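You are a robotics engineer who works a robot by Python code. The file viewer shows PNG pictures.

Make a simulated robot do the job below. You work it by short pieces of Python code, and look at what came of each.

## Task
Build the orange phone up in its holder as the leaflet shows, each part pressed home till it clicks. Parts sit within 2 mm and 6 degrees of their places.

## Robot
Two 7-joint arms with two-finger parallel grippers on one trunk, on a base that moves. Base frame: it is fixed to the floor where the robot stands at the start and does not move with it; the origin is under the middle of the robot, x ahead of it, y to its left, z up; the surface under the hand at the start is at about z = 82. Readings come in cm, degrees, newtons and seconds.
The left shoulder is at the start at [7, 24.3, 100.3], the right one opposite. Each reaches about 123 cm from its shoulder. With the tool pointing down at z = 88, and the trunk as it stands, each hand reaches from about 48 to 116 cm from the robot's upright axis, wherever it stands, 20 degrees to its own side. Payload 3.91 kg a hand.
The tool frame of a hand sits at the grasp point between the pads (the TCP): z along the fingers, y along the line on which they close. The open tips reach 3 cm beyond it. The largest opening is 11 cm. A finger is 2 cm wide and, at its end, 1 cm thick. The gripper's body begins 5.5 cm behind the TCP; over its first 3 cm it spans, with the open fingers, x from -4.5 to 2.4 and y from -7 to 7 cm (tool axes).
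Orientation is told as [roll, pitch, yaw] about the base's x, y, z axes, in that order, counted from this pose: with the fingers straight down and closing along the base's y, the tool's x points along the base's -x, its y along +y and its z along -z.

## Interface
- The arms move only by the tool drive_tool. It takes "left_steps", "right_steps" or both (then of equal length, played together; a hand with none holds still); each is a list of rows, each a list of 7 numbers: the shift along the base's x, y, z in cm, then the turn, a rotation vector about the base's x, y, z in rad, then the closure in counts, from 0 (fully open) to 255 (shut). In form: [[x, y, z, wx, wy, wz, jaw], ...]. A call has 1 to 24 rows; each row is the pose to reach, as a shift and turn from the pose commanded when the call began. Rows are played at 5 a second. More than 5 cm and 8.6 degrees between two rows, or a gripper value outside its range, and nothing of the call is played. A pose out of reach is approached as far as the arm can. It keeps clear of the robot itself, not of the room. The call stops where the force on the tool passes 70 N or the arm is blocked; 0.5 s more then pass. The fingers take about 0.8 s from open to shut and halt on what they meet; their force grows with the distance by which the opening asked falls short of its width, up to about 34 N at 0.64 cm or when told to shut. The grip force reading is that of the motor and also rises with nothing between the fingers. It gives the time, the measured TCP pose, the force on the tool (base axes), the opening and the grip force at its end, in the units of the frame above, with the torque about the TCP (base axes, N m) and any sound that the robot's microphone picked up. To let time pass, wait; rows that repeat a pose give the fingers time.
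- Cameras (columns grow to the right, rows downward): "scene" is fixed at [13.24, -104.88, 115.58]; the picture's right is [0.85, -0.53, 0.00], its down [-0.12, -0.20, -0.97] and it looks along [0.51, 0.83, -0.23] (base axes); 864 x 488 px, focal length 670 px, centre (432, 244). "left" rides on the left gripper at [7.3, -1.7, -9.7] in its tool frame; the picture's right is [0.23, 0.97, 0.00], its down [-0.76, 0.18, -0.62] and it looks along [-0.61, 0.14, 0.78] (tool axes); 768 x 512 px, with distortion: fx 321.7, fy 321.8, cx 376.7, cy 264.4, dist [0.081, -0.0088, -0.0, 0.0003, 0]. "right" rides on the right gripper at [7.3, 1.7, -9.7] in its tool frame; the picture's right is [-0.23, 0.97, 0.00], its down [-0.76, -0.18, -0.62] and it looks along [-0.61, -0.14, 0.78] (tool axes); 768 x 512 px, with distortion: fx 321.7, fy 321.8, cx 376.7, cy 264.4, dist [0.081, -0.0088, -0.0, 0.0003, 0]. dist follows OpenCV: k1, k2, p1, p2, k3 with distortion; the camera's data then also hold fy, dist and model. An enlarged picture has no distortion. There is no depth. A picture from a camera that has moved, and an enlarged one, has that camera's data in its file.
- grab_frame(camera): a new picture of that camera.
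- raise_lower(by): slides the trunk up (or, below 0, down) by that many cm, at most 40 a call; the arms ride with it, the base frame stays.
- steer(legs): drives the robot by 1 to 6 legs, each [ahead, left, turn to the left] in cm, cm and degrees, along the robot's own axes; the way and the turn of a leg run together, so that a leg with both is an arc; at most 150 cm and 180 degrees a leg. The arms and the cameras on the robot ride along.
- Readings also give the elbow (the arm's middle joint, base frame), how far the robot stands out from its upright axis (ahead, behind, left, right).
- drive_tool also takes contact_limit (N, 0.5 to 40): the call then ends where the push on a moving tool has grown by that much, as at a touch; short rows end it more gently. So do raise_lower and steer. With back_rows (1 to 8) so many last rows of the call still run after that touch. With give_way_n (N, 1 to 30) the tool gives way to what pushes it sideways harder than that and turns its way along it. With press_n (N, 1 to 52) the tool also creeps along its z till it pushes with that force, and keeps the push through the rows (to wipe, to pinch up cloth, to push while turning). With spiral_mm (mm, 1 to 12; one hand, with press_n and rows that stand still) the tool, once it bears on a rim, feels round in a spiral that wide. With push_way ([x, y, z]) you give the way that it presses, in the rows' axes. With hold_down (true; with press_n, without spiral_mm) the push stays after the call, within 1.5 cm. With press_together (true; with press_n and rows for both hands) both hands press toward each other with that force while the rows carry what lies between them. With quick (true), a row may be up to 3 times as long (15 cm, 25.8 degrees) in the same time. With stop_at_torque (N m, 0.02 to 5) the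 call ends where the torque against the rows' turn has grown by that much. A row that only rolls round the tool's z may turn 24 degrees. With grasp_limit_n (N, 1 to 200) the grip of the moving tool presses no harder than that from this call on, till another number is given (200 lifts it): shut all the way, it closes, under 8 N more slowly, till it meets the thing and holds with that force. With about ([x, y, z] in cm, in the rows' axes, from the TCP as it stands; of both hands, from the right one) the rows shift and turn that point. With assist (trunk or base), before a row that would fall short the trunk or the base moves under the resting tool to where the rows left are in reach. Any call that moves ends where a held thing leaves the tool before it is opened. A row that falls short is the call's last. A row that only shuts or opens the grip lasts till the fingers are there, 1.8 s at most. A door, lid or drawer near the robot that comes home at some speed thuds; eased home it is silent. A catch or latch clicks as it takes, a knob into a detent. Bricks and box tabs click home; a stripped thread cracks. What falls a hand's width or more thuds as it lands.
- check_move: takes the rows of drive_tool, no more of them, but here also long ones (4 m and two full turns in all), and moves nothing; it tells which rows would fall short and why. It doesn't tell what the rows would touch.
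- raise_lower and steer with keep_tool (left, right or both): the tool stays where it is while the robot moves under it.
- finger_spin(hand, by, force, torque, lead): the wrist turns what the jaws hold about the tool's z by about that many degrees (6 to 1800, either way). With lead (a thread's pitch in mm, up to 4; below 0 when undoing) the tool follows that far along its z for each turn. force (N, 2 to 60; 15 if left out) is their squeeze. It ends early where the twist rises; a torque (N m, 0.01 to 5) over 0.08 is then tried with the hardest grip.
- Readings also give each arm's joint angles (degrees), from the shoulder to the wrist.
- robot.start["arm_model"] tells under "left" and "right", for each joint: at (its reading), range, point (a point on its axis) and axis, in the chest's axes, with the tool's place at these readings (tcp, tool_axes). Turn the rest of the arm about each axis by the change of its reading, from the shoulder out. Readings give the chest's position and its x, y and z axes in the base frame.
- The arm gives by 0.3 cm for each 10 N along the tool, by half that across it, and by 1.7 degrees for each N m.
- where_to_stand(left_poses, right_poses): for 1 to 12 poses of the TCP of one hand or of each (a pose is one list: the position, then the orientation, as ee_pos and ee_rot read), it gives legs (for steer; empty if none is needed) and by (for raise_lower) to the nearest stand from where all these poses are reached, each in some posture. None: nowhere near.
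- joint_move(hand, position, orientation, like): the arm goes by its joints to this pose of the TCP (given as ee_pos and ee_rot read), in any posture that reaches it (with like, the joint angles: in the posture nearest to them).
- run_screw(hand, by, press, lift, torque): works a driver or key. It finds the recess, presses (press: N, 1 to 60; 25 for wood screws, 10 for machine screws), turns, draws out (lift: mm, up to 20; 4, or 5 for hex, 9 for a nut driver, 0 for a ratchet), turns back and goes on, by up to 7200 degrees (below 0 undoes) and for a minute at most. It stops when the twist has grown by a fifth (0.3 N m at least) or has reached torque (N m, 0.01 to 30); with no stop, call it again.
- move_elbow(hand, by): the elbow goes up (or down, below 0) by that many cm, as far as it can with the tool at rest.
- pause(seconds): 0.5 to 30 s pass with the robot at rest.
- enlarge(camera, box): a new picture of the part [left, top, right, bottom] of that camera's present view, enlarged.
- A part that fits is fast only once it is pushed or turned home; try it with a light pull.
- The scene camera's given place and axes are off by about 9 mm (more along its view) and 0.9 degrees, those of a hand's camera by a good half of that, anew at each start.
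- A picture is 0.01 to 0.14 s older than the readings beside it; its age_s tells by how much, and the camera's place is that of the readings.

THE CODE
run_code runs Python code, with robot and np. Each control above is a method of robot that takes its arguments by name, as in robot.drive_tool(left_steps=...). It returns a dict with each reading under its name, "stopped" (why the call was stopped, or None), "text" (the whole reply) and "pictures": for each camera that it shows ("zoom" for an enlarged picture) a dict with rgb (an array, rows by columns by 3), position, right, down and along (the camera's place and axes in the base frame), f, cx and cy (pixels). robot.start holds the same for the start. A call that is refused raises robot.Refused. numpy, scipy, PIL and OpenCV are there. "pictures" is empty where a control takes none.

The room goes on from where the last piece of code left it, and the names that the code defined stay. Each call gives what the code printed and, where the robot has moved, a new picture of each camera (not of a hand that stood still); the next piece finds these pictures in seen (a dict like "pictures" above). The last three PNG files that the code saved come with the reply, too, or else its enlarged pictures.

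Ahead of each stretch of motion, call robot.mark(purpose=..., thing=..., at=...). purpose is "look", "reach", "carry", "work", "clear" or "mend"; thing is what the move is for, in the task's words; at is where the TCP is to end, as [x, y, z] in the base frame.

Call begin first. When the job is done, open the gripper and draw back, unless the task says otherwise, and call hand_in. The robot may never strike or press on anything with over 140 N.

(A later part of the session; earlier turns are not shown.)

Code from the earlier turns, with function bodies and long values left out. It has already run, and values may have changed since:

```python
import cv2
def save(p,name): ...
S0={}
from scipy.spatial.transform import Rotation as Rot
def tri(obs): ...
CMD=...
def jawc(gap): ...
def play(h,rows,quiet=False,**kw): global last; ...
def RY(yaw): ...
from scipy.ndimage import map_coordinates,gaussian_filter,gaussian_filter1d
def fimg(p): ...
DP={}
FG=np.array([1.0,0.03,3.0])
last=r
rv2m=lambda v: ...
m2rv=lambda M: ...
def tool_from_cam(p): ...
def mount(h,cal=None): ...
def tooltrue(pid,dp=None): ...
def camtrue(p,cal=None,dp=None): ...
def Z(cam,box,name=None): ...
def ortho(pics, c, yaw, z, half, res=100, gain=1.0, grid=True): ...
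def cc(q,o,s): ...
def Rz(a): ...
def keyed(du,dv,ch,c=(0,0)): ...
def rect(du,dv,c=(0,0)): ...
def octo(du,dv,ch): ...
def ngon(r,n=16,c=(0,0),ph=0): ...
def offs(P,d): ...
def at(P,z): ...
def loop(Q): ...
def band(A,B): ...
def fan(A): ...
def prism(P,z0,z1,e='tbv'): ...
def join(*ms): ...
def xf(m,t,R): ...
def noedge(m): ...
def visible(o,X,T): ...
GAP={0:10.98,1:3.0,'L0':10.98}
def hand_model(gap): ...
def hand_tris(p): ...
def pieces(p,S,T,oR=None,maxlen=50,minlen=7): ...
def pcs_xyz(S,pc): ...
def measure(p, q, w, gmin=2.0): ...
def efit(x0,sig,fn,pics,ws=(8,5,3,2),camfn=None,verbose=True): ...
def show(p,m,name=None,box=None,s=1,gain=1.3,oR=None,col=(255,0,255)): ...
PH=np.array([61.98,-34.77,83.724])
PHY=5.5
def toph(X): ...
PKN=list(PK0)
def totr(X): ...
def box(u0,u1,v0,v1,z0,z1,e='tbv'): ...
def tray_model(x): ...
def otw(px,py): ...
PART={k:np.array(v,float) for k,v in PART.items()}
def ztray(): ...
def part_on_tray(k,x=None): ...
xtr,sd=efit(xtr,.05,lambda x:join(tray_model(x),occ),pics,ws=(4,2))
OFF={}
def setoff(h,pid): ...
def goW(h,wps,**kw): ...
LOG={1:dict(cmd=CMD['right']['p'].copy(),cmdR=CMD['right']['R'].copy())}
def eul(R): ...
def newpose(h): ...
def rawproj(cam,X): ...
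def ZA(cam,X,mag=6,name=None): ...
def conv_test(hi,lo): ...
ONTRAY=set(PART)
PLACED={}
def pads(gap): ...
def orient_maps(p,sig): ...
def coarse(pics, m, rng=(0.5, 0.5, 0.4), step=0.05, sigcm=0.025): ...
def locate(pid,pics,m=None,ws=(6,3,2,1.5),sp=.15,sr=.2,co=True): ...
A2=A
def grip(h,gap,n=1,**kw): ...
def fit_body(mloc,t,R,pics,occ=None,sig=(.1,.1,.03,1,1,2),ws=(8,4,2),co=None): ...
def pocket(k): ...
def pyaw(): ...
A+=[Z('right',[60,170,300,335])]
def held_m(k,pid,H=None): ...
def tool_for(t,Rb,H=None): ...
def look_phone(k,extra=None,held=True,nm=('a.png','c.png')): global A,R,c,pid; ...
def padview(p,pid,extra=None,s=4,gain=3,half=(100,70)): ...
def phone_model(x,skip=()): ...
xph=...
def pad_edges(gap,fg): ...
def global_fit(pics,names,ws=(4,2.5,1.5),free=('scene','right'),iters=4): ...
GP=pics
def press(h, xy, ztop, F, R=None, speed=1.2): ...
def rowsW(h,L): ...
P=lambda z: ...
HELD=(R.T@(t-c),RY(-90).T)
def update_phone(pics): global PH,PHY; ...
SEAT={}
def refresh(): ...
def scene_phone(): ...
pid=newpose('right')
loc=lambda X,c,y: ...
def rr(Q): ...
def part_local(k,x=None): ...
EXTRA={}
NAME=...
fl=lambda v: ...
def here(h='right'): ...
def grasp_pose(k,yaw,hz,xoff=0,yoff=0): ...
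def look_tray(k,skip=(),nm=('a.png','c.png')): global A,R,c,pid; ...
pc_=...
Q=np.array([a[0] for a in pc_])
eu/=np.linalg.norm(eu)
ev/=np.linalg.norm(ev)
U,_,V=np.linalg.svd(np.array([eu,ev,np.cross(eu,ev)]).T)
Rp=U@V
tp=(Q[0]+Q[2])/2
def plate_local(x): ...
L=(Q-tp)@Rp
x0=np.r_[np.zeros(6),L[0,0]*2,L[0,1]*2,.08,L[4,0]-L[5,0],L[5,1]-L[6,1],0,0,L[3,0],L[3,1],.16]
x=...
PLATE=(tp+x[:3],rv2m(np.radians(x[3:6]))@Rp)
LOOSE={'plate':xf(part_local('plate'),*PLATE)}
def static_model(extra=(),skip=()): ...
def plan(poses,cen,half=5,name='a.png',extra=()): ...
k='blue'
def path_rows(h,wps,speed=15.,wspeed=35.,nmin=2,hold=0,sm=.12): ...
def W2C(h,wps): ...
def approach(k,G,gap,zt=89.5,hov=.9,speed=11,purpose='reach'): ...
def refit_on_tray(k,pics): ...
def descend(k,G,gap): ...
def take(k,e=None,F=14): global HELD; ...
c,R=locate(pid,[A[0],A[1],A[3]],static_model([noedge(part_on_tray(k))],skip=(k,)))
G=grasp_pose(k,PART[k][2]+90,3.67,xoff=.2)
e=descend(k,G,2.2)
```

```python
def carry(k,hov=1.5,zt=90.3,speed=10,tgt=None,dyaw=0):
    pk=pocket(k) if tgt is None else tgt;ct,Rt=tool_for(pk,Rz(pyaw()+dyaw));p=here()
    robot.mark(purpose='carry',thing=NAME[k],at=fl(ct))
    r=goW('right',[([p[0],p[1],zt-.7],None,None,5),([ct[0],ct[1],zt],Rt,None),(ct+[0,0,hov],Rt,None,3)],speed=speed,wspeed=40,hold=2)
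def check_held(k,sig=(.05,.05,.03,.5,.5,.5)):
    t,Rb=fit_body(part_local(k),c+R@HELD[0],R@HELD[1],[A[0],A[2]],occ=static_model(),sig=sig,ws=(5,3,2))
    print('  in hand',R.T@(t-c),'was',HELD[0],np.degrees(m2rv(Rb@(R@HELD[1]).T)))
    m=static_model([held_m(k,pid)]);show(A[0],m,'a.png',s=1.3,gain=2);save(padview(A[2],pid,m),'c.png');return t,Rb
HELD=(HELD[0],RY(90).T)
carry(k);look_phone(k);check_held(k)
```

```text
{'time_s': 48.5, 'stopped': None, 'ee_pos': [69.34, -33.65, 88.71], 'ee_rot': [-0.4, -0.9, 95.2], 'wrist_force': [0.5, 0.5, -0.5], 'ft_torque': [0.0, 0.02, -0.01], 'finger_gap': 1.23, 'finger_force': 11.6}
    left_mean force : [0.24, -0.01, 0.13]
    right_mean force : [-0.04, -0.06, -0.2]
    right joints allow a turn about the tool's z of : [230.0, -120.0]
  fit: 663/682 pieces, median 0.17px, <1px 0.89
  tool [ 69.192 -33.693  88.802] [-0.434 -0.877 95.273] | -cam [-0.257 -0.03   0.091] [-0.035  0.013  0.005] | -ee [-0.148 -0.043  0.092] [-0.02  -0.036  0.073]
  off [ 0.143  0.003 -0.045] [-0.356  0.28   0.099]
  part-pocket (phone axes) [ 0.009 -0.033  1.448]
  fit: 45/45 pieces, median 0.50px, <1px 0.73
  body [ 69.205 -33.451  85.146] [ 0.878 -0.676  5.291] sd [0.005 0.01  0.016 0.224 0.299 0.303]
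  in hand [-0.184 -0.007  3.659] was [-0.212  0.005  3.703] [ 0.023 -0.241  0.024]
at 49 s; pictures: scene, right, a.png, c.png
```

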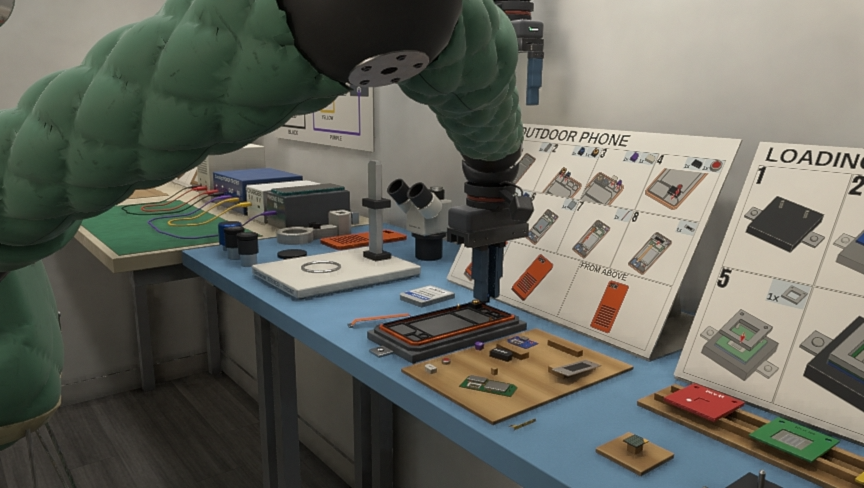

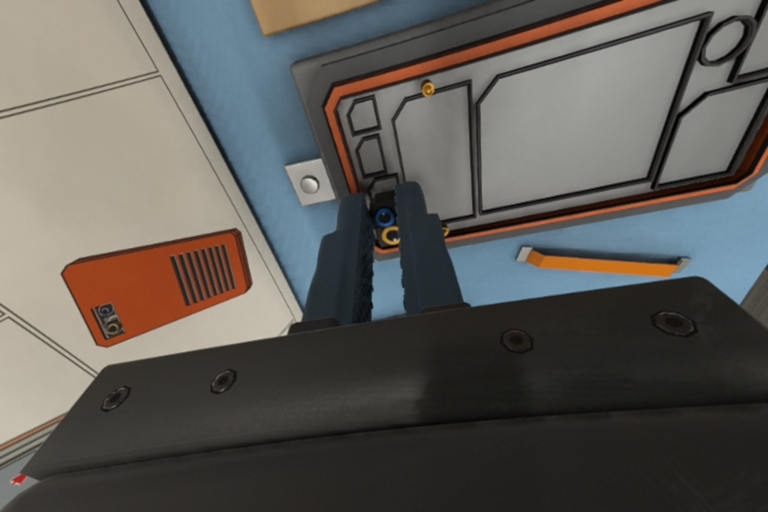

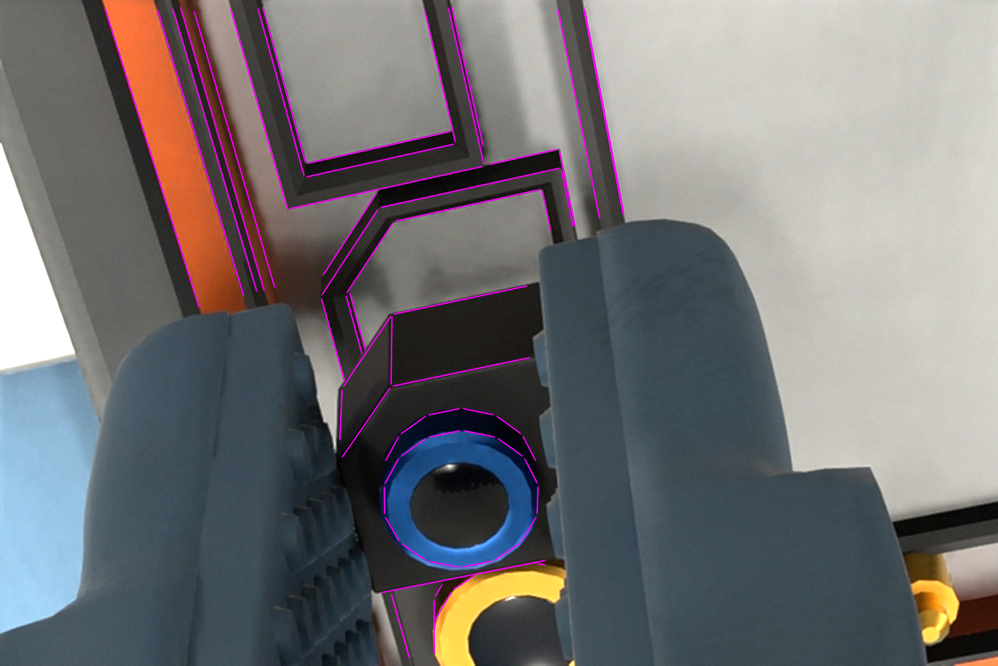

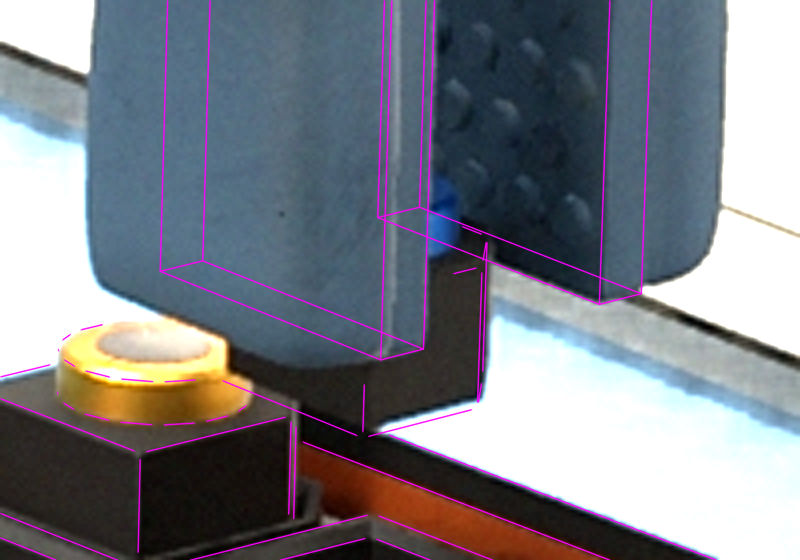

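```python
HELD=(np.array([-.186,-.004,3.662]),HELD[1])
def insert(k,z=.0,mid=.6,lim=4,speed=1.5):
    ct,Rt=tool_for(pocket(k),Rz(pyaw()))
    robot.mark(purpose='work',thing=NAME[k],at=fl(ct))
    r=goW('right',[(ct+[0,0,mid],Rt,None,2),(ct+[0,0,z],Rt,None,1.0)],speed=speed,hold=2,contact_limit=lim)
    look_phone(k);return r
r=insert(k,z=-.08)
```

```text
{'time_s': 50.7, 'stopped': None, 'ee_pos': [69.32, -33.54, 87.24], 'ee_rot': [-0.3, 0.1, 95.2], 'wrist_force': [3.9, 0.5, -0.1], 'ft_torque': [-0.01, -0.13, 0.01], 'finger_gap': 1.23, 'finger_force': 11.5}
    left_mean force : [-0.05, 0.5, -0.36]
    right_mean force : [3.67, 0.0, 0.31]
    right joints allow a turn about the tool's z of : [230.0, -120.0]
    heard : snap
  fit: 570/583 pieces, median 0.18px, <1px 0.89
  tool [ 69.166 -33.554  87.305] [-0.333  0.126 95.224] | -cam [-0.187 -0.171  0.232] [-0.149 -0.    -0.063] | -ee [-0.154 -0.014  0.065] [-0.023 -0.035  0.024]
  off [ 0.169 -0.021 -0.113] [-0.26   0.624  0.365]
  part-pocket (phone axes) [-0.002  0.018 -0.012]
at 51 s; pictures: scene, right, a.png, c.png
```

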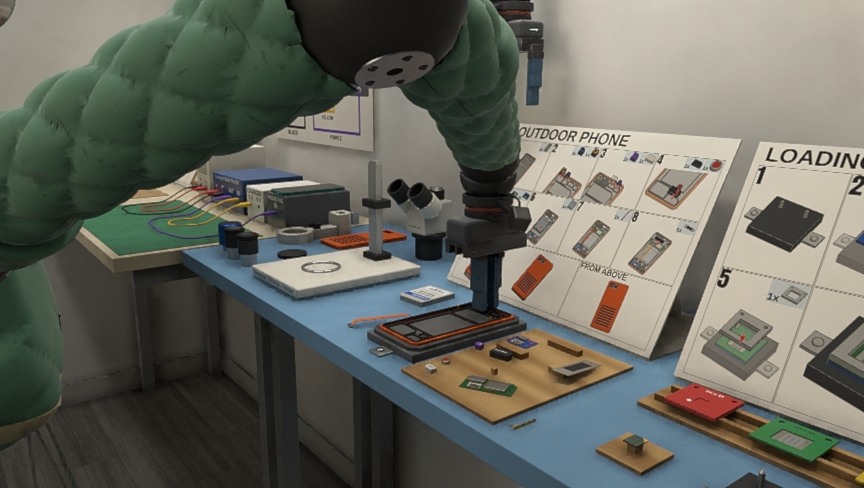

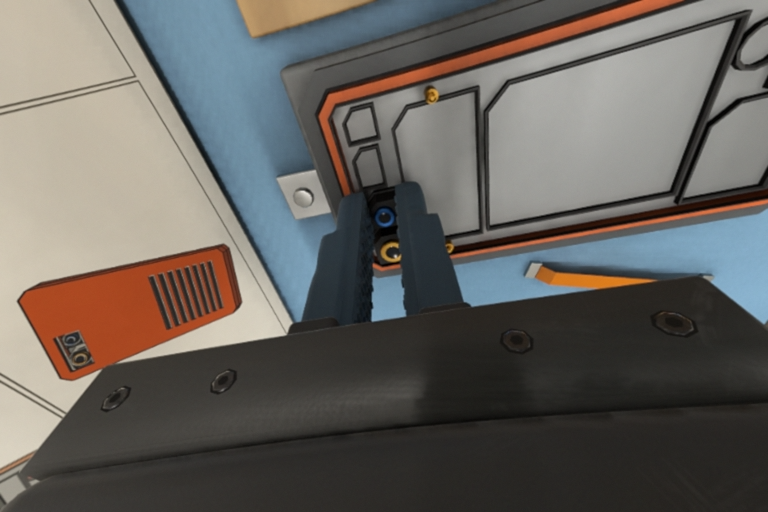

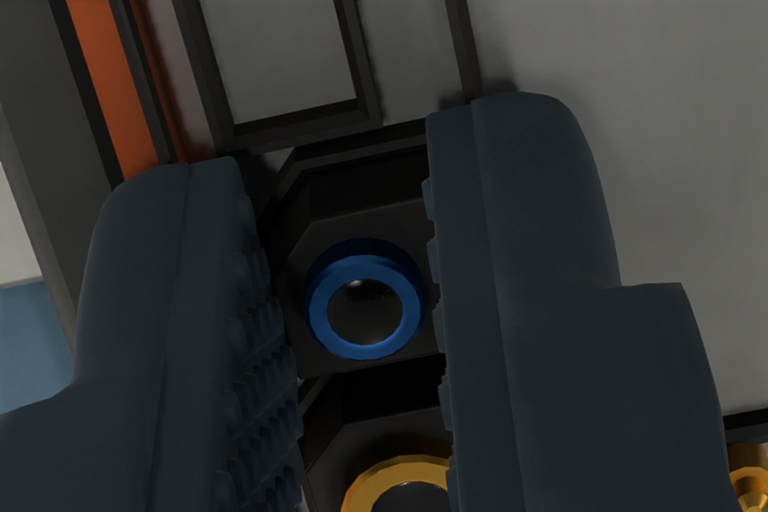

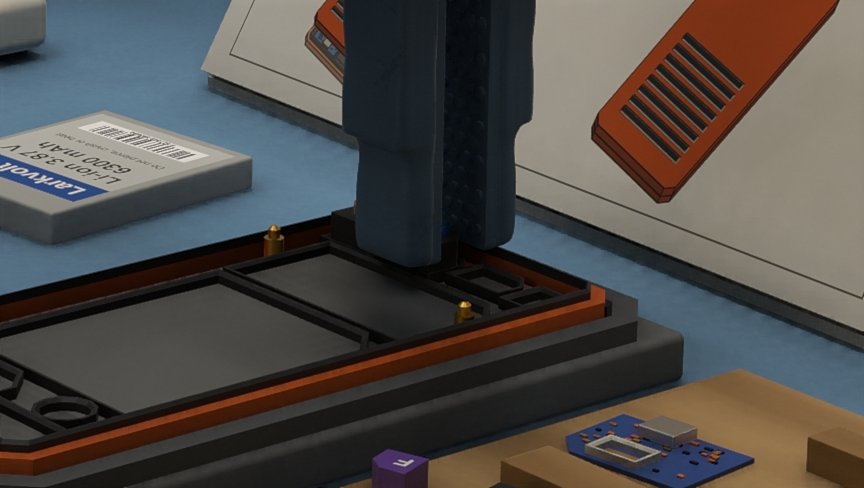

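```python
def release(k,gap,h='right'):
    f=np.array(last.get(h+'_mean force',last[h+'_wrist_force']));d=np.where(np.abs(f)>1.2,f*[.014,.014,.025],0)
    robot.mark(purpose='clear',thing=NAME[k],at=fl(here(h)+[0,0,2]))
    rows=([[*d,0,0,0,255]] if np.any(d) else [])+[[*d,0,0,0,jawc(gap)]]
    return play(h,rows)
r=release('blue',1.9)
if 'heard' not in r:
    SEAT['blue']=.02;refresh()
    k='ear';G=grasp_pose(k,PART[k][2]-90,3.45,xoff=-.2)
    approach(k,G,1.9,zt=89.6)
```

```text
{'time_s': 51.4, 'stopped': None, 'ee_pos': [69.19, -33.4, 87.25], 'ee_rot': [-0.3, 0.1, 95.6], 'wrist_force': [0.4, 1.1, 0.1], 'ft_torque': [-0.03, -0.03, -0.02], 'finger_gap': 1.93, 'finger_force': 0.0}
    right joints allow a turn about the tool's z of : [230.0, -120.0]
{'time_s': 55.2, 'stopped': None, 'ee_pos': [53.18, -44.49, 86.83], 'ee_rot': [0.3, -0.3, 92.8], 'wrist_force': [-0.4, -0.4, 0.0], 'ft_torque': [-0.02, 0.0, 0.02], 'finger_gap': 1.93, 'finger_force': 0.1}
    right joints allow a turn about the tool's z of : [220.0, -120.0]
  fit: 204/204 pieces, median 0.41px, <1px 0.82
  tool [ 53.121 -44.515  86.828] [ 0.252 -0.251 92.893] | -cam [-0.08  -0.048  0.015] [-0.081 -0.096 -0.014] | -ee [-0.059 -0.025 -0.002] [-0.047 -0.05   0.093]
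  off [ 0.209  0.092 -0.064] [-0.498  0.359  0.234]
at 55 s; pictures: scene, right, a.png, c.png
```

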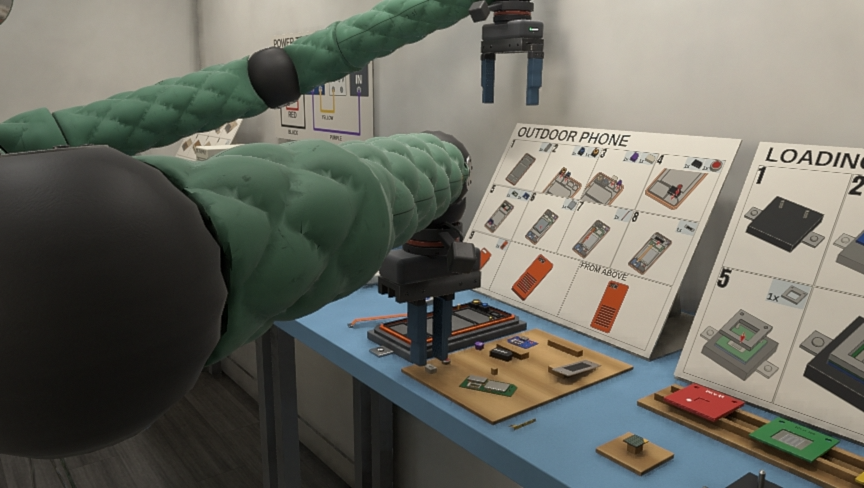

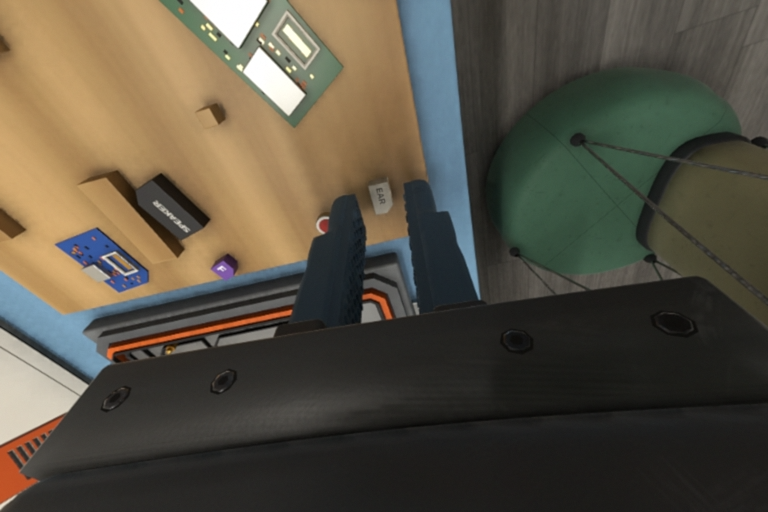

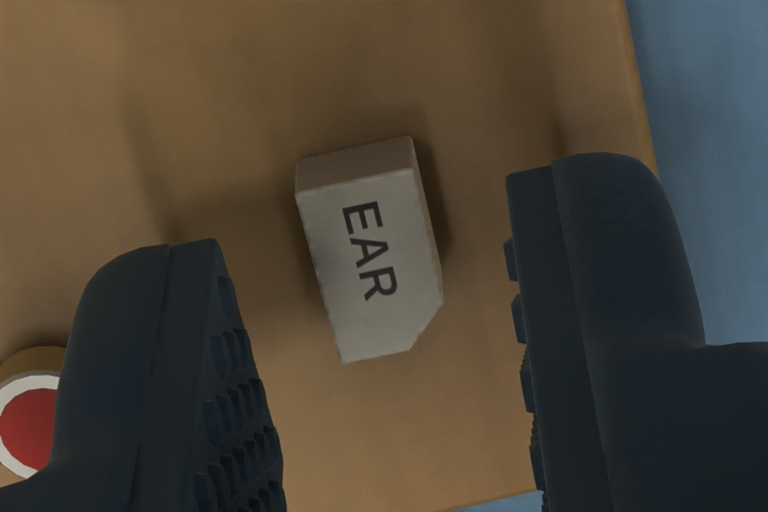

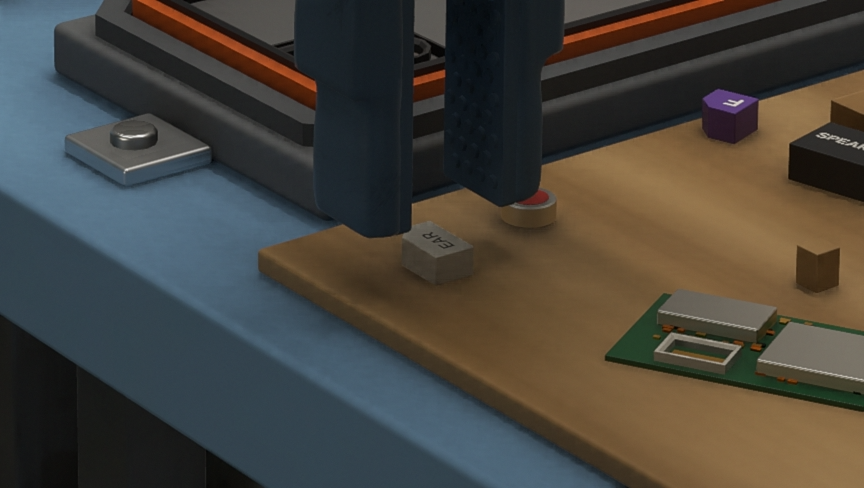

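```python
print(last['right_elbow'],last['right_joint angles'],last['stands out'])
print([(k_,len(v.get('pics',[])),k_ in DP) for k_,v in LOG.items()])
newp=[]
for k_ in (14,15,pid):
    for p in LOG[k_]['pics']: newp.append(p)
newp+=[A[1],A[3]]
for p in newp: p['gone']=('gold','blue');p['placed']=tuple(PKN)+('mot',);p['occ']=LOOSE['plate'][1]
PHs,PHYs=PH.copy(),PHY
PH=np.array([61.98,-34.77,83.724]);PHY=5.5
global_fit(GP+newp,['ear','F','spk','mot','main','sub'])
PH,PHY=PHs,PHYs;refresh()
```

```text
[15.17, -77.42, 107.18] [-32.7, 98.6, 37.1, 131.2, 98.0, -88.3, -46.8] [94.0, 27.0, 32.7, 86.9]
[(1, 0, True), (2, 3, True), (3, 2, True), (4, 2, True), (5, 3, True), (6, 4, True), (7, 4, True), (8, 4, True), (9, 4, True), (10, 4, True), (11, 4, True), (12, 2, False), (13, 2, True), (14, 2, True), (15, 2, True), (16, 2, True), (17, 4, True), (18, 4, True), (19, 2, True)]
4 0.2116451757176891 [(0, 'r', 0.0), (0, 'r', 0.1), (1, 'r', 0.2), (1, 'r', 0.1), (1, 'r', 0.1), (0, 's', 0.1), (1, 's', 0.4), (2, 'r', 0.7), (2, 's', 0.4), (2, 'r', 0.3), (5, 'r', 1.7), (5, 'r', 1.0), (5, 's', 0.2), (7, 'r', 0.6), (7, 'r', 0.3), (7, 's', 0.7), (14, 'r', 0.2), (14, 's', 0.1), (15, 'r', 0.3), (15, 's', 0.1), (19, 'r', 0.3), (19, 's', 0.7), (19, 'r', 0.0), (19, 'r', 0.0)]
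2.5 0.1920285688954759 [(0, 'r', 0.0), (0, 'r', 0.1), (1, 'r', 0.2), (1, 'r', 0.1), (1, 'r', 0.0), (0, 's', 0.1), (1, 's', 0.3), (2, 'r', 0.6), (2, 's', 0.4), (2, 'r', 0.3), (5, 'r', 1.8), (5, 'r', 1.0), (5, 's', 0.2), (7, 'r', 0.6), (7, 'r', 0.3), (7, 's', 0.6), (14, 'r', 0.2), (14, 's', 0.1), (15, 'r', 0.3), (15, 's', 0.1), (19, 'r', 0.3), (19, 's', 0.7), (19, 'r', 0.1), (19, 'r', 0.0)]
1.5 0.1847747542771655 [(0, 'r', 0.0), (0, 'r', 0.1), (1, 'r', 0.2), (1, 'r', 0.1), (1, 'r', 0.1), (0, 's', 0.1), (1, 's', 0.3), (2, 'r', 0.5), (2, 's', 0.4), (2, 'r', 0.2), (5, 'r', 0.5), (5, 'r', 0.2), (5, 's', 0.3), (7, 'r', 0.6), (7, 'r', 0.3), (7, 's', 0.8), (14, 'r', 0.2), (14, 's', 0.1), (15, 'r', 0.2), (15, 's', 0.1), (19, 'r', 0.3), (19, 's', 0.6), (19, 'r', 0.1), (19, 'r', 0.1)]
('cal', 'scene') [ 0.04   0.243 -0.346] [2.098 0.872 0.275] sd [0.069 0.017 0.05 ]
('cal', 'right') [-0.119 -0.14  -0.245] [-0.265  0.403  0.373] sd [0.013 0.015 0.008]
('dp', 0) [-0.032  0.034 -0.032] [-0.037 -0.078 -0.102] sd [0.029 0.021 0.016]
('dp', 1) [ 0.026 -0.001 -0.036] [-0.087  0.04  -0.138] sd [0.014 0.014 0.011]
('dp', 14) [ 0.003  0.006 -0.007] [-0.132  0.134 -0.025] sd [0.031 0.036 0.111]
('dp', 15) [0.002 0.001 0.008] [-0.036  0.175 -0.014] sd [0.033 0.038 0.105]
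('dp', 19) [-0.062 -0.022 -0.004] [-0.08  -0.057 -0.028] sd [0.014 0.016 0.008]
('dp', 2) [-0.017 -0.013 -0.034] [-0.223  0.051 -0.088] sd [0.013 0.012 0.007]
('dp', 5) [-0.002  0.095 -0.013] [-0.205 -0.196 -0.118] sd [0.014 0.015 0.011]
('dp', 7) [-0.081  0.001  0.037] [-0.225 -0.139 -0.014] sd [0.014 0.015 0.01 ]
('fg',) [0.971 0.072 3.   ]
('ph',) [ 7.33   2.582  1.637  1.64   0.413  7.329  0.691  1.337  1.338  0.409  7.581 -1.151  0.944  1.539  0.366  7.483 -2.893  1.041  1.044  0.366  4.69
 -0.005  3.032  6.02   0.609 -0.886 -0.004  7.217  5.82   0.711 -6.266  1.587  2.638  3.629  0.614 -7.013 -2.047  1.538  2.734  0.519 -5.417 -1.995
  0.572  0.197  0.275  0.143  0.207 -0.005 17.345  8.376  0.602  0.397  0.323  0.424  0.646  0.413  4.74   3.338  0.239  0.612  0.029 -0.147  0.565]
('tr',) [-11.585  10.989  -7.869   8.05    7.556   8.539  -2.161   2.793   1.371   2.759   1.312   5.678  -4.207  -3.618   0.029   0.603   1.474   2.665
  -5.36   -2.988   0.799  -0.147   0.038]
('pt', 'ear') [ 53.17  -44.606 183.341   0.893   1.487   0.348   0.582]
('pt', 'F') [ 62.048 -41.942 203.908   0.988   0.983   0.343   0.683]
('pt', 'spk') [ 62.796 -45.68   19.016   1.486   2.68    0.495   0.776]
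('pt', 'mot') [ 56.062 -43.588  -0.059   1.061   1.04    0.      0.395]
('pt', 'main') [ 56.608 -51.392  33.947   2.999   5.981   0.606   0.103  -0.214  -0.996   1.787   2.373   0.397  -0.896   1.399   0.884   1.382   0.292   0.119
   0.609   1.589   1.125   1.972   0.408]
('pt', 'sub') [  67.956  -43.098 -167.889    2.584    3.582    0.598    0.108   -0.8     -0.176    0.845    0.975    0.403    0.686   -0.2      0.887    1.383
    0.282    0.113]
at 55 s; pictures: none, as the robot has not moved
```

```python
setoff('right',pid)
G=grasp_pose(k,PART[k][2]-90,3.42,xoff=-.2)
e=descend(k,G,1.6)
if np.abs(e).max()<.15: take(k,None if abs(e[2])<.03 else e)
```

```text
off [ 0.209  0.101 -0.02 ] [-0.517  0.284  0.225]
{'time_s': 56.7, 'stopped': None, 'ee_pos': [53.22, -44.34, 85.81], 'ee_rot': [-0.1, 0.0, 93.2], 'wrist_force': [0.0, -0.1, -0.7], 'ft_torque': [-0.01, 0.02, -0.02], 'finger_gap': 1.62, 'finger_force': 0.0}
    left_mean force : [0.11, 0.01, 0.17]
    right_mean force : [0.08, -0.48, -0.21]
    right joints allow a turn about the tool's z of : [220.0, -120.0]
  fit: 200/201 pieces, median 0.28px, <1px 0.87
  tool [ 53.178 -44.352  85.831] [-0.11   0.026 93.406] | -cam [-0.118 -0.086 -0.115] [-0.14  -0.075 -0.144] | -ee [-0.042 -0.012  0.021] [-0.025 -0.012  0.206]
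  off [0.19  0.046 0.021] [-0.498  0.396  0.16 ]
  err [-0.02  -0.054  0.042]
{'time_s': 58.2, 'stopped': None, 'ee_pos': [53.22, -44.23, 85.98], 'ee_rot': [-0.3, 0.1, 93.4], 'wrist_force': [-0.9, 0.0, 0.0], 'ft_torque': [0.01, -0.01, -0.03], 'finger_gap': 0.79, 'finger_force': 21.2}
    left_mean force : [0.1, 0.15, -0.09]
    right_mean force : [0.12, -0.14, -0.23]
    right joints allow a turn about the tool's z of : [220.0, -120.0]
  fit: 158/158 pieces, median 0.27px, <1px 0.87
  tool [ 53.2   -44.403  85.903] [-0.342  0.114 93.416] | -cam [-0.157 -0.114  0.009] [-0.087 -0.117 -0.069] | -ee [-0.02  -0.173 -0.077] [-0.011 -0.043  0.016]
  off [ 0.148  0.044 -0.009] [-0.425  0.632  0.148]
  fit: 17/17 pieces, median 0.55px, <1px 0.71
  body [ 53.234 -44.601  82.453] [  -0.       0.    -176.304] sd [0.009 0.003 0.001 0.01  0.01  0.544]
  held [ 0.192 -0.001  3.451]
at 58 s; pictures: scene, right, c.png, a.png
```

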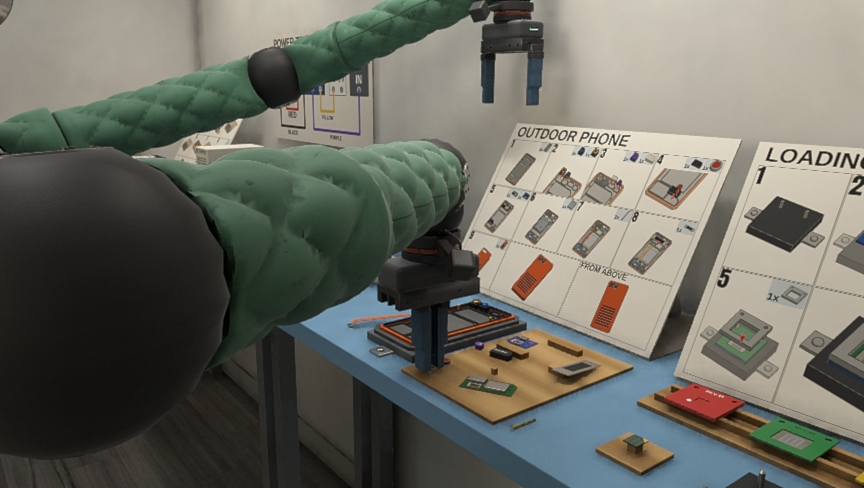

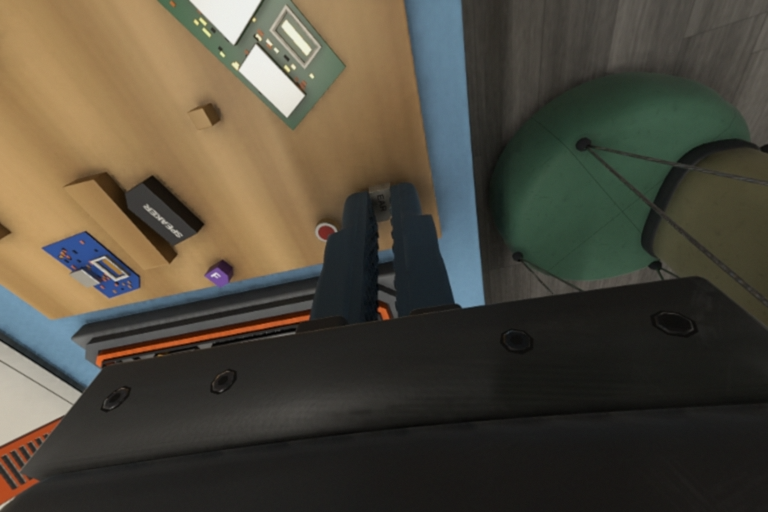

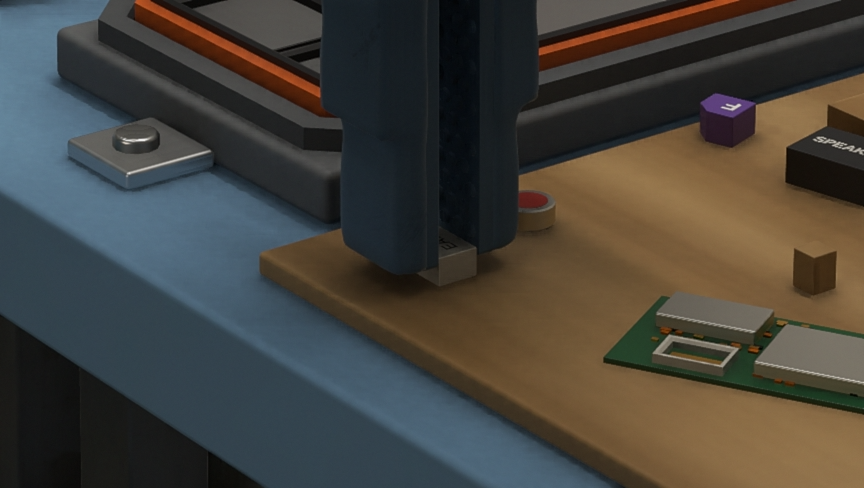

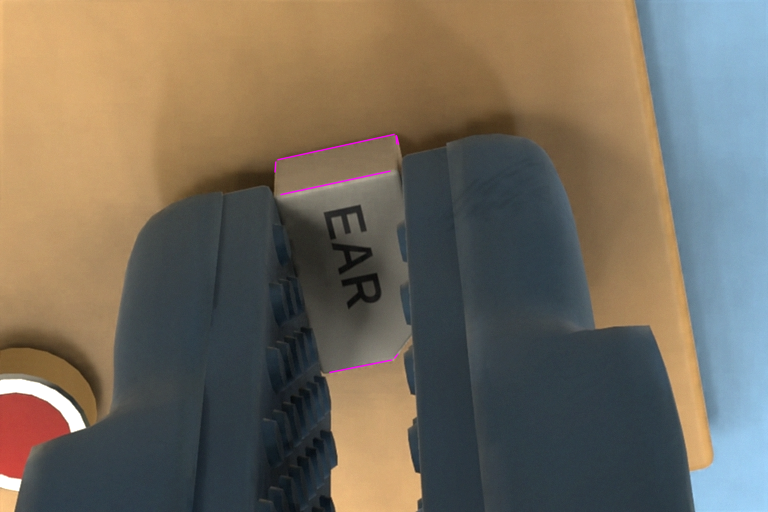

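```python
HELD=(HELD[0],RY(-90).T)
ct,Rt=tool_for(pocket(k),Rz(pyaw()));print(np.degrees(m2rv(OFF['right'][1]@Rt@CMD['right']['R'].T)))
carry(k);look_phone(k);t,Rb=check_held(k)
```

```text
[  -1.417   -1.454 -177.887]
{'time_s': 65.3, 'stopped': None, 'ee_pos': [69.63, -35.19, 88.5], 'ee_rot': [-1.1, -0.5, -84.3], 'wrist_force': [0.9, 0.5, 0.2], 'ft_torque': [-0.03, 0.04, 0.04], 'finger_gap': 0.79, 'finger_force': 21.9}
    left_mean force : [-0.02, -0.38, 0.0]
    right_mean force : [-0.06, -0.07, 0.26]
    right joints allow a turn about the tool's z of : [50.0, -300.0]
  fit: 839/844 pieces, median 0.15px, <1px 0.90
  tool [ 69.518 -35.403  88.507] [ -0.982  -0.539 -84.213] | -cam [-0.202 -0.009 -0.112] [0.007 0.123 0.034] | -ee [-0.112 -0.213  0.007] [-0.027 -0.121  0.088]
  off [0.26  0.063 0.012] [ 0.208 -0.293 -0.117]
  part-pocket (phone axes) [-0.173 -0.041  1.477]
  fit: 16/16 pieces, median 0.34px, <1px 0.81
  body [ 69.448 -35.259  85.039] [-1.039  0.992  5.829] sd [0.009 0.012 0.022 0.3   0.474 0.379]
  in hand [0.183 0.004 3.466] was [ 0.192 -0.001  3.451] [-0.498 -0.041  0.06 ]
at 65 s; pictures: scene, right, a.png, c.png
```

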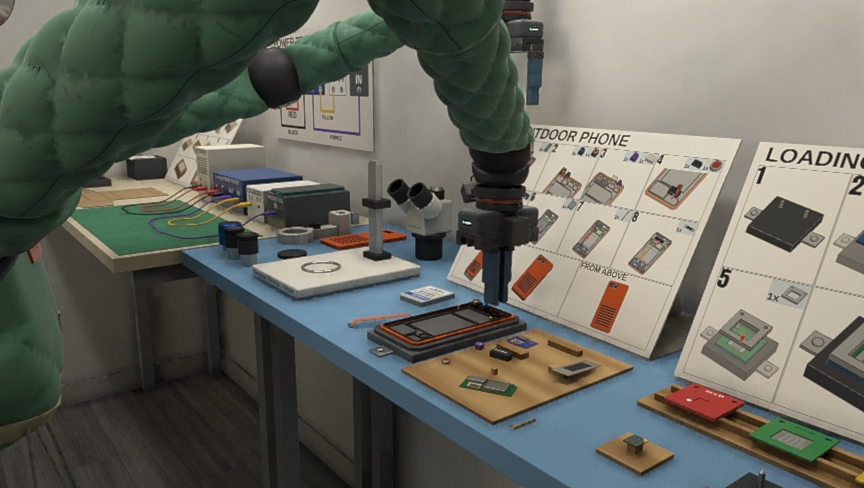

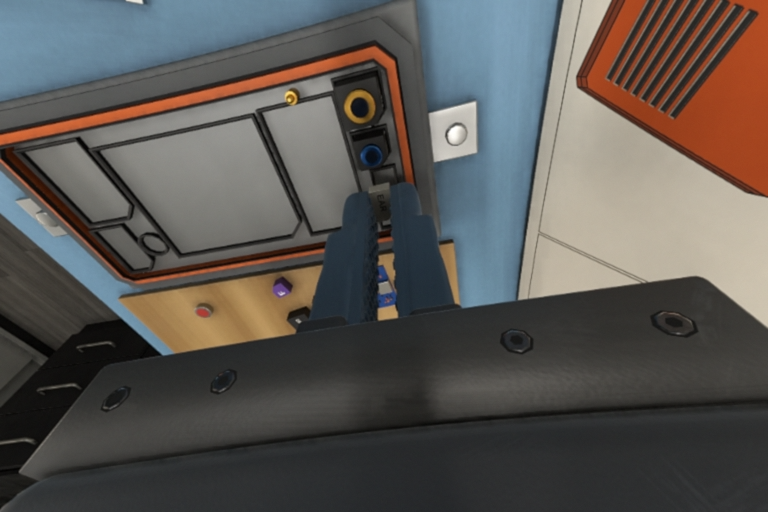

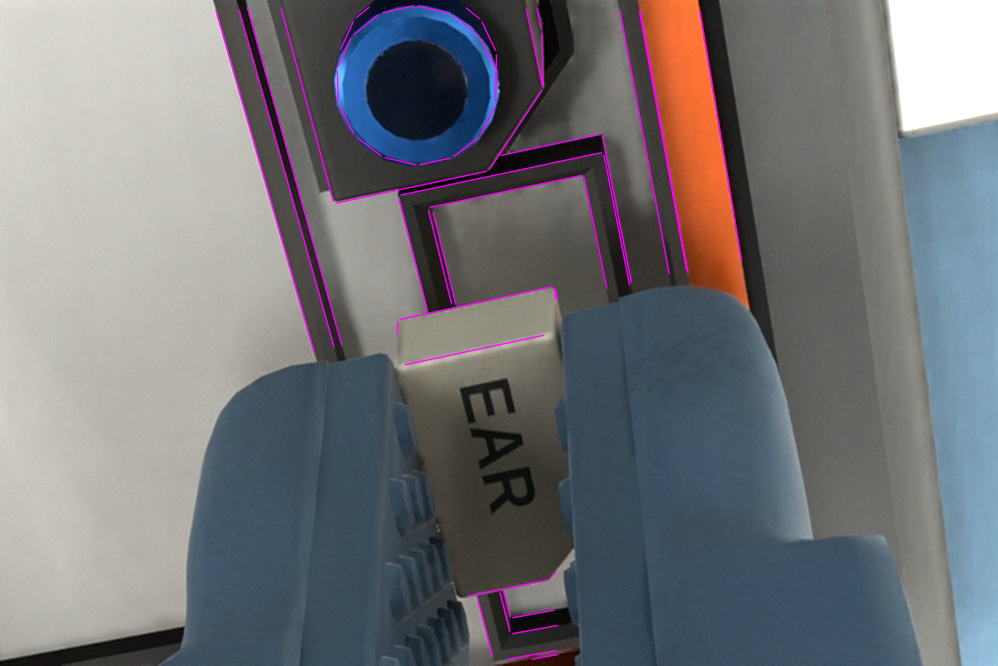

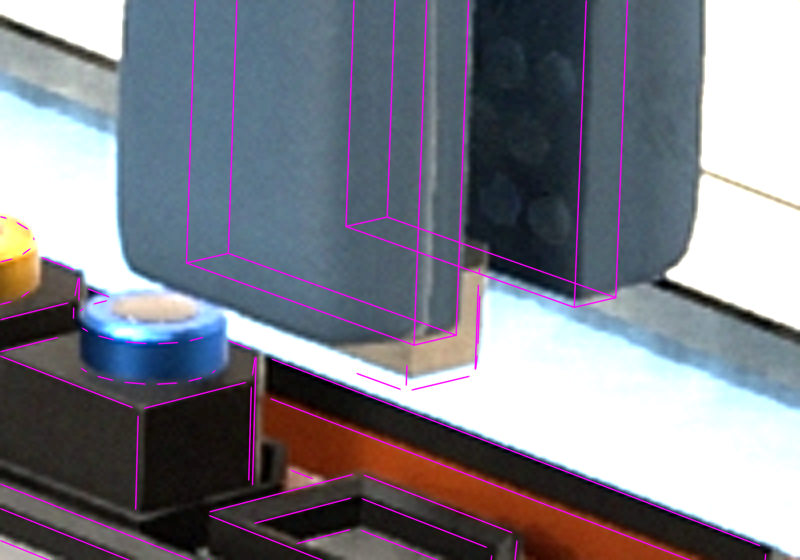

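```python
_pieces=pieces if '_pieces' not in globals() else _pieces
def pieces(p,S,T,oR=None,maxlen=50,minlen=7):
    if 'only' in p:
        a,b=p['only'];return [(i+a,s,t) for i,s,t in _pieces(p,S[a:b],T,oR,p.get('maxlen',maxlen),minlen)]
    return _pieces(p,S,T,oR,maxlen,minlen)
def joint_locate(pid,hpics,sp,m,k=None,H=None,sigH=(.04,.02,.04,.3,.7,.3),shift=.04):
    # unknowns: tool pose (6), scene-camera shift against the model (2), part in hand (6)
    n0=len(m[0]);pe=pad_edges(GAP[pid],FG);n1=n0+len(pe[0]);ml=part_local(k) if k else None
    def hold(x): return H[0]+x[8:11],rv2m(np.radians(x[11:14]))@H[1]
    def fn(x):
        c,R=tooltrue(pid,x[:6]);ms=[m,xf(pe,c,R)]
        if k: t,Q=hold(x);ms.append(xf(ml,c+R@t,R@Q))
        return join(*ms)
    def cf(p,x):
        if p['cam']=='scene': o,R=camtrue(p);return o-[x[6],x[7],0],R
        return camtrue(p,None,x[:6])
    for p in hpics+[sp]: fimg(p)
    P=[dict(p,only=(0,n0)) for p in hpics+[sp]]+[dict(sp,hpid=None,only=(n0,n1),maxlen=15)]*4
    if k: P+=[dict(p,only=(n1,10**6),maxlen=25) for p in hpics]+[dict(sp,hpid=None,only=(n1,10**6),maxlen=15)]*3
    x0=np.r_[DP[pid],np.zeros(8)]
    x,sd=efit(x0,[.003]*3+[.1]*3+[shift]*2+list(sigH),fn,P,ws=(5,3,2,1.5),camfn=cf)
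    DP[pid]=x[:6];c,R=tooltrue(pid);print('  joint: tool',c,eul(R),'d',x[3:6]-x0[3:6],'shift',x[6:8])
    if k: print('  in hand',hold(x)[0],x[11:14],'sd',sd[8:14]);return c,R,hold(x)
    return c,R,None
c,R,H=joint_locate(pid,[A[0],A[1],A[3]],A[2],static_model(),k,HELD)
m=static_model([held_m(k,pid,H)]);show(A[0],m,'a.png',s=1.3,gain=2);save(padview(A[2],pid,m,gain=1.6),'c.png')
print((c+R@H[0]-pocket(k))@Rz(pyaw()))
```

```text
fit: 1208/1214 pieces, median 0.17px, <1px 0.90
  joint: tool [ 69.518 -35.403  88.508] [ -0.976  -0.535 -84.21 ] d [-0.     0.     0.002] shift [0.051 0.012]
  in hand [0.204 0.007 3.418] [ 0.031 -0.674 -0.01 ] sd [0.007 0.007 0.011 0.292 0.337 0.246]
[-0.164 -0.028  1.512]
at 65 s; pictures: a.png, c.png
```

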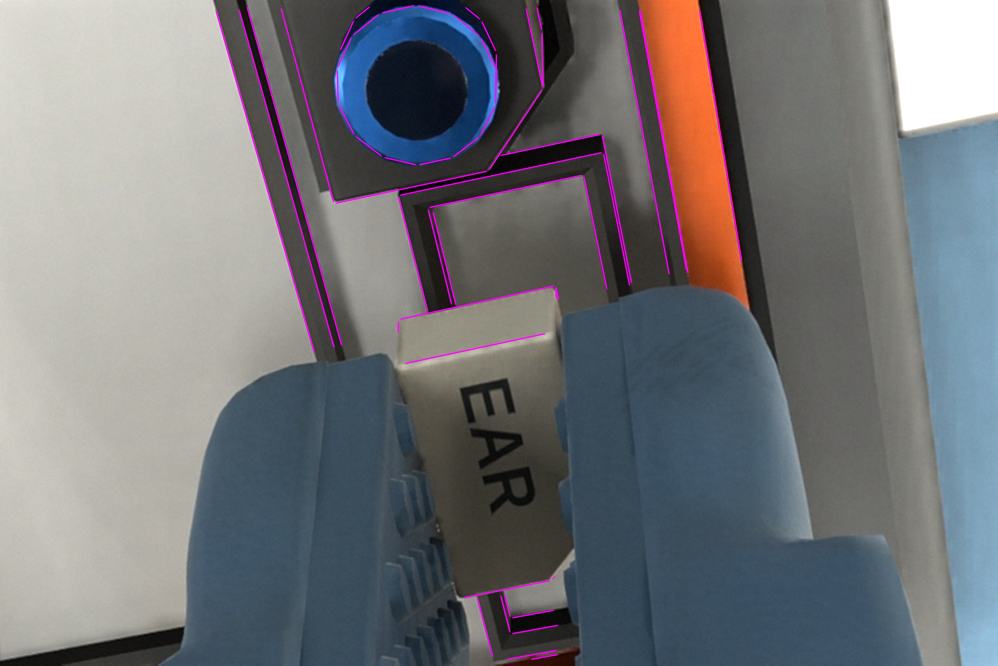

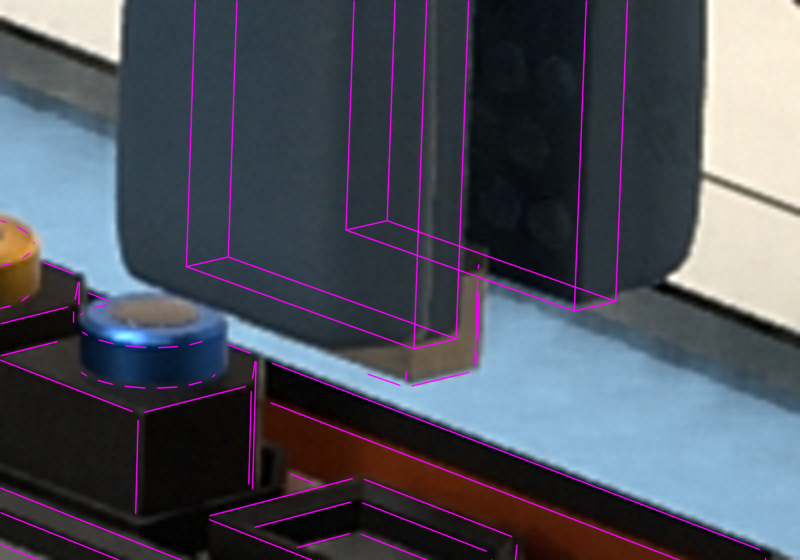

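```python
HELD=(np.array([.204,.004,3.418]),HELD[1])
PH=PH+[.05,.012,0];DP[pid][3:]+=[.05,.012,0];refresh();setoff('right',pid)
r=insert(k,z=.23,mid=.7,lim=2.5)
```

```text
off [0.21  0.05  0.011] [ 0.203 -0.287 -0.12 ]
{'time_s': 67.3, 'stopped': None, 'ee_pos': [69.74, -35.28, 87.32], 'ee_rot': [-0.1, -0.1, -84.6], 'wrist_force': [-1.3, 0.4, -0.2], 'ft_torque': [0.06, 0.03, 0.01], 'finger_gap': 0.79, 'finger_force': 21.2}
    left_mean force : [0.31, 0.22, 0.08]
    right_mean force : [0.07, 0.16, 0.26]
    right joints allow a turn about the tool's z of : [50.0, -300.0]
  fit: 766/774 pieces, median 0.15px, <1px 0.88
  tool [ 69.69  -35.376  87.229] [ -0.184  -0.12  -84.502] | -cam [-0.173 -0.02  -0.096] [ 0.176 -0.062 -0.073] | -ee [-0.05  -0.096 -0.091] [-0.028  0.081  0.098]
  off [0.196 0.042 0.007] [ 0.34  -0.458 -0.1  ]
  part-pocket (phone axes) [ 0.004 -0.001  0.233]
at 67 s; pictures: scene, right, a.png, c.png
```

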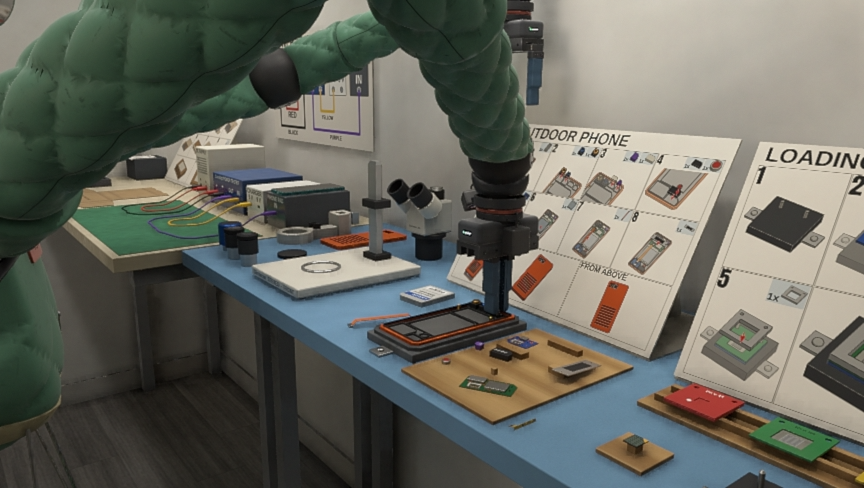

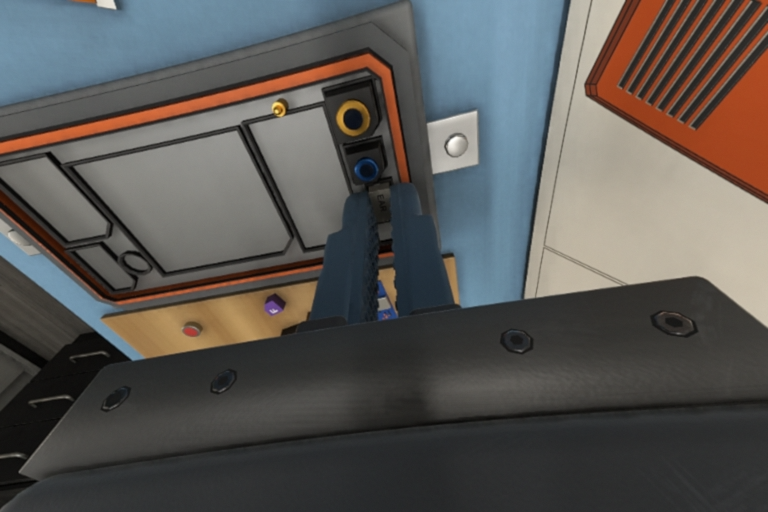

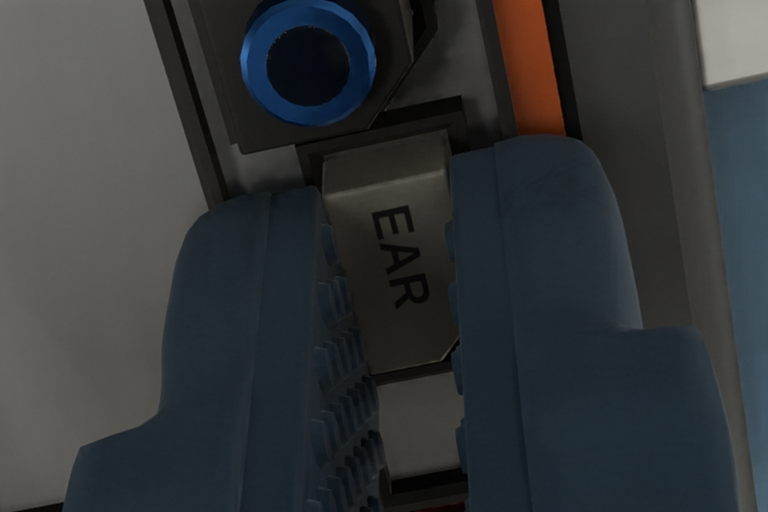

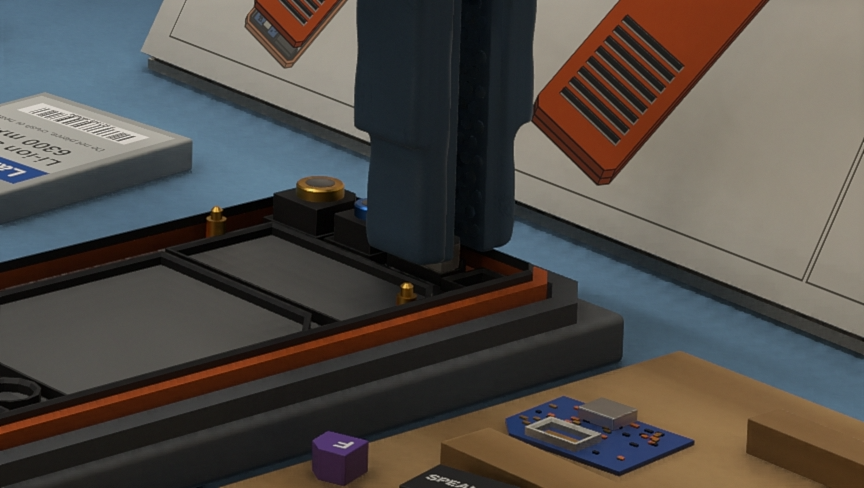

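```python
r=release(k,1.4)
def seat_check(k,z0=.03,gain=1.8):
    look_phone(k,held=False);pk=pocket(k)
    t,Rb=fit_body(part_local(k),pk+[0,0,z0],Rz(pyaw()),[A[0],A[2],A[2]],occ=static_model(skip=(k,)),sig=(.03,.03,.1,3,3,1),ws=(8,5,3,2));print('  seat',(t-pk)@Rz(pyaw()))
    m=static_model([xf(part_local(k),pk,Rz(pyaw()))],skip=(k,));show(A[0],m,'a.png',s=1.3,gain=gain);save(padview(A[2],pid,m,gain=gain),'c.png')
seat_check(k)
```

```text
{'time_s': 68.0, 'stopped': None, 'ee_pos': [69.7, -35.31, 87.35], 'ee_rot': [-0.2, 0.0, -84.6], 'wrist_force': [0.4, -1.3, 0.2], 'ft_torque': [-0.01, 0.03, -0.03], 'finger_gap': 1.4, 'finger_force': 0.0}
    left_mean force : [-0.31, -0.37, 0.09]
    right_mean force : [-0.27, 0.21, 0.02]
    right joints allow a turn about the tool's z of : [50.0, -300.0]
  fit: 819/829 pieces, median 0.16px, <1px 0.88
  tool [ 69.66  -35.402  87.257] [ -0.234  -0.04  -84.496] | -cam [-0.163 -0.016 -0.091] [ 0.187 -0.059 -0.071] | -ee [-0.04  -0.092 -0.093] [-0.043  0.03   0.104]
  off [ 0.226  0.068 -0.021] [ 0.265 -0.517 -0.106]
  fit: 31/31 pieces, median 0.18px, <1px 0.84
  body [ 69.681 -35.209  83.698] [-1.158 -0.83   5.756] sd [0.003 0.009 0.015 0.318 0.373 0.199]
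  seat [ 0.017 -0.03   0.121]
at 68 s; pictures: scene, right, a.png, c.png
```

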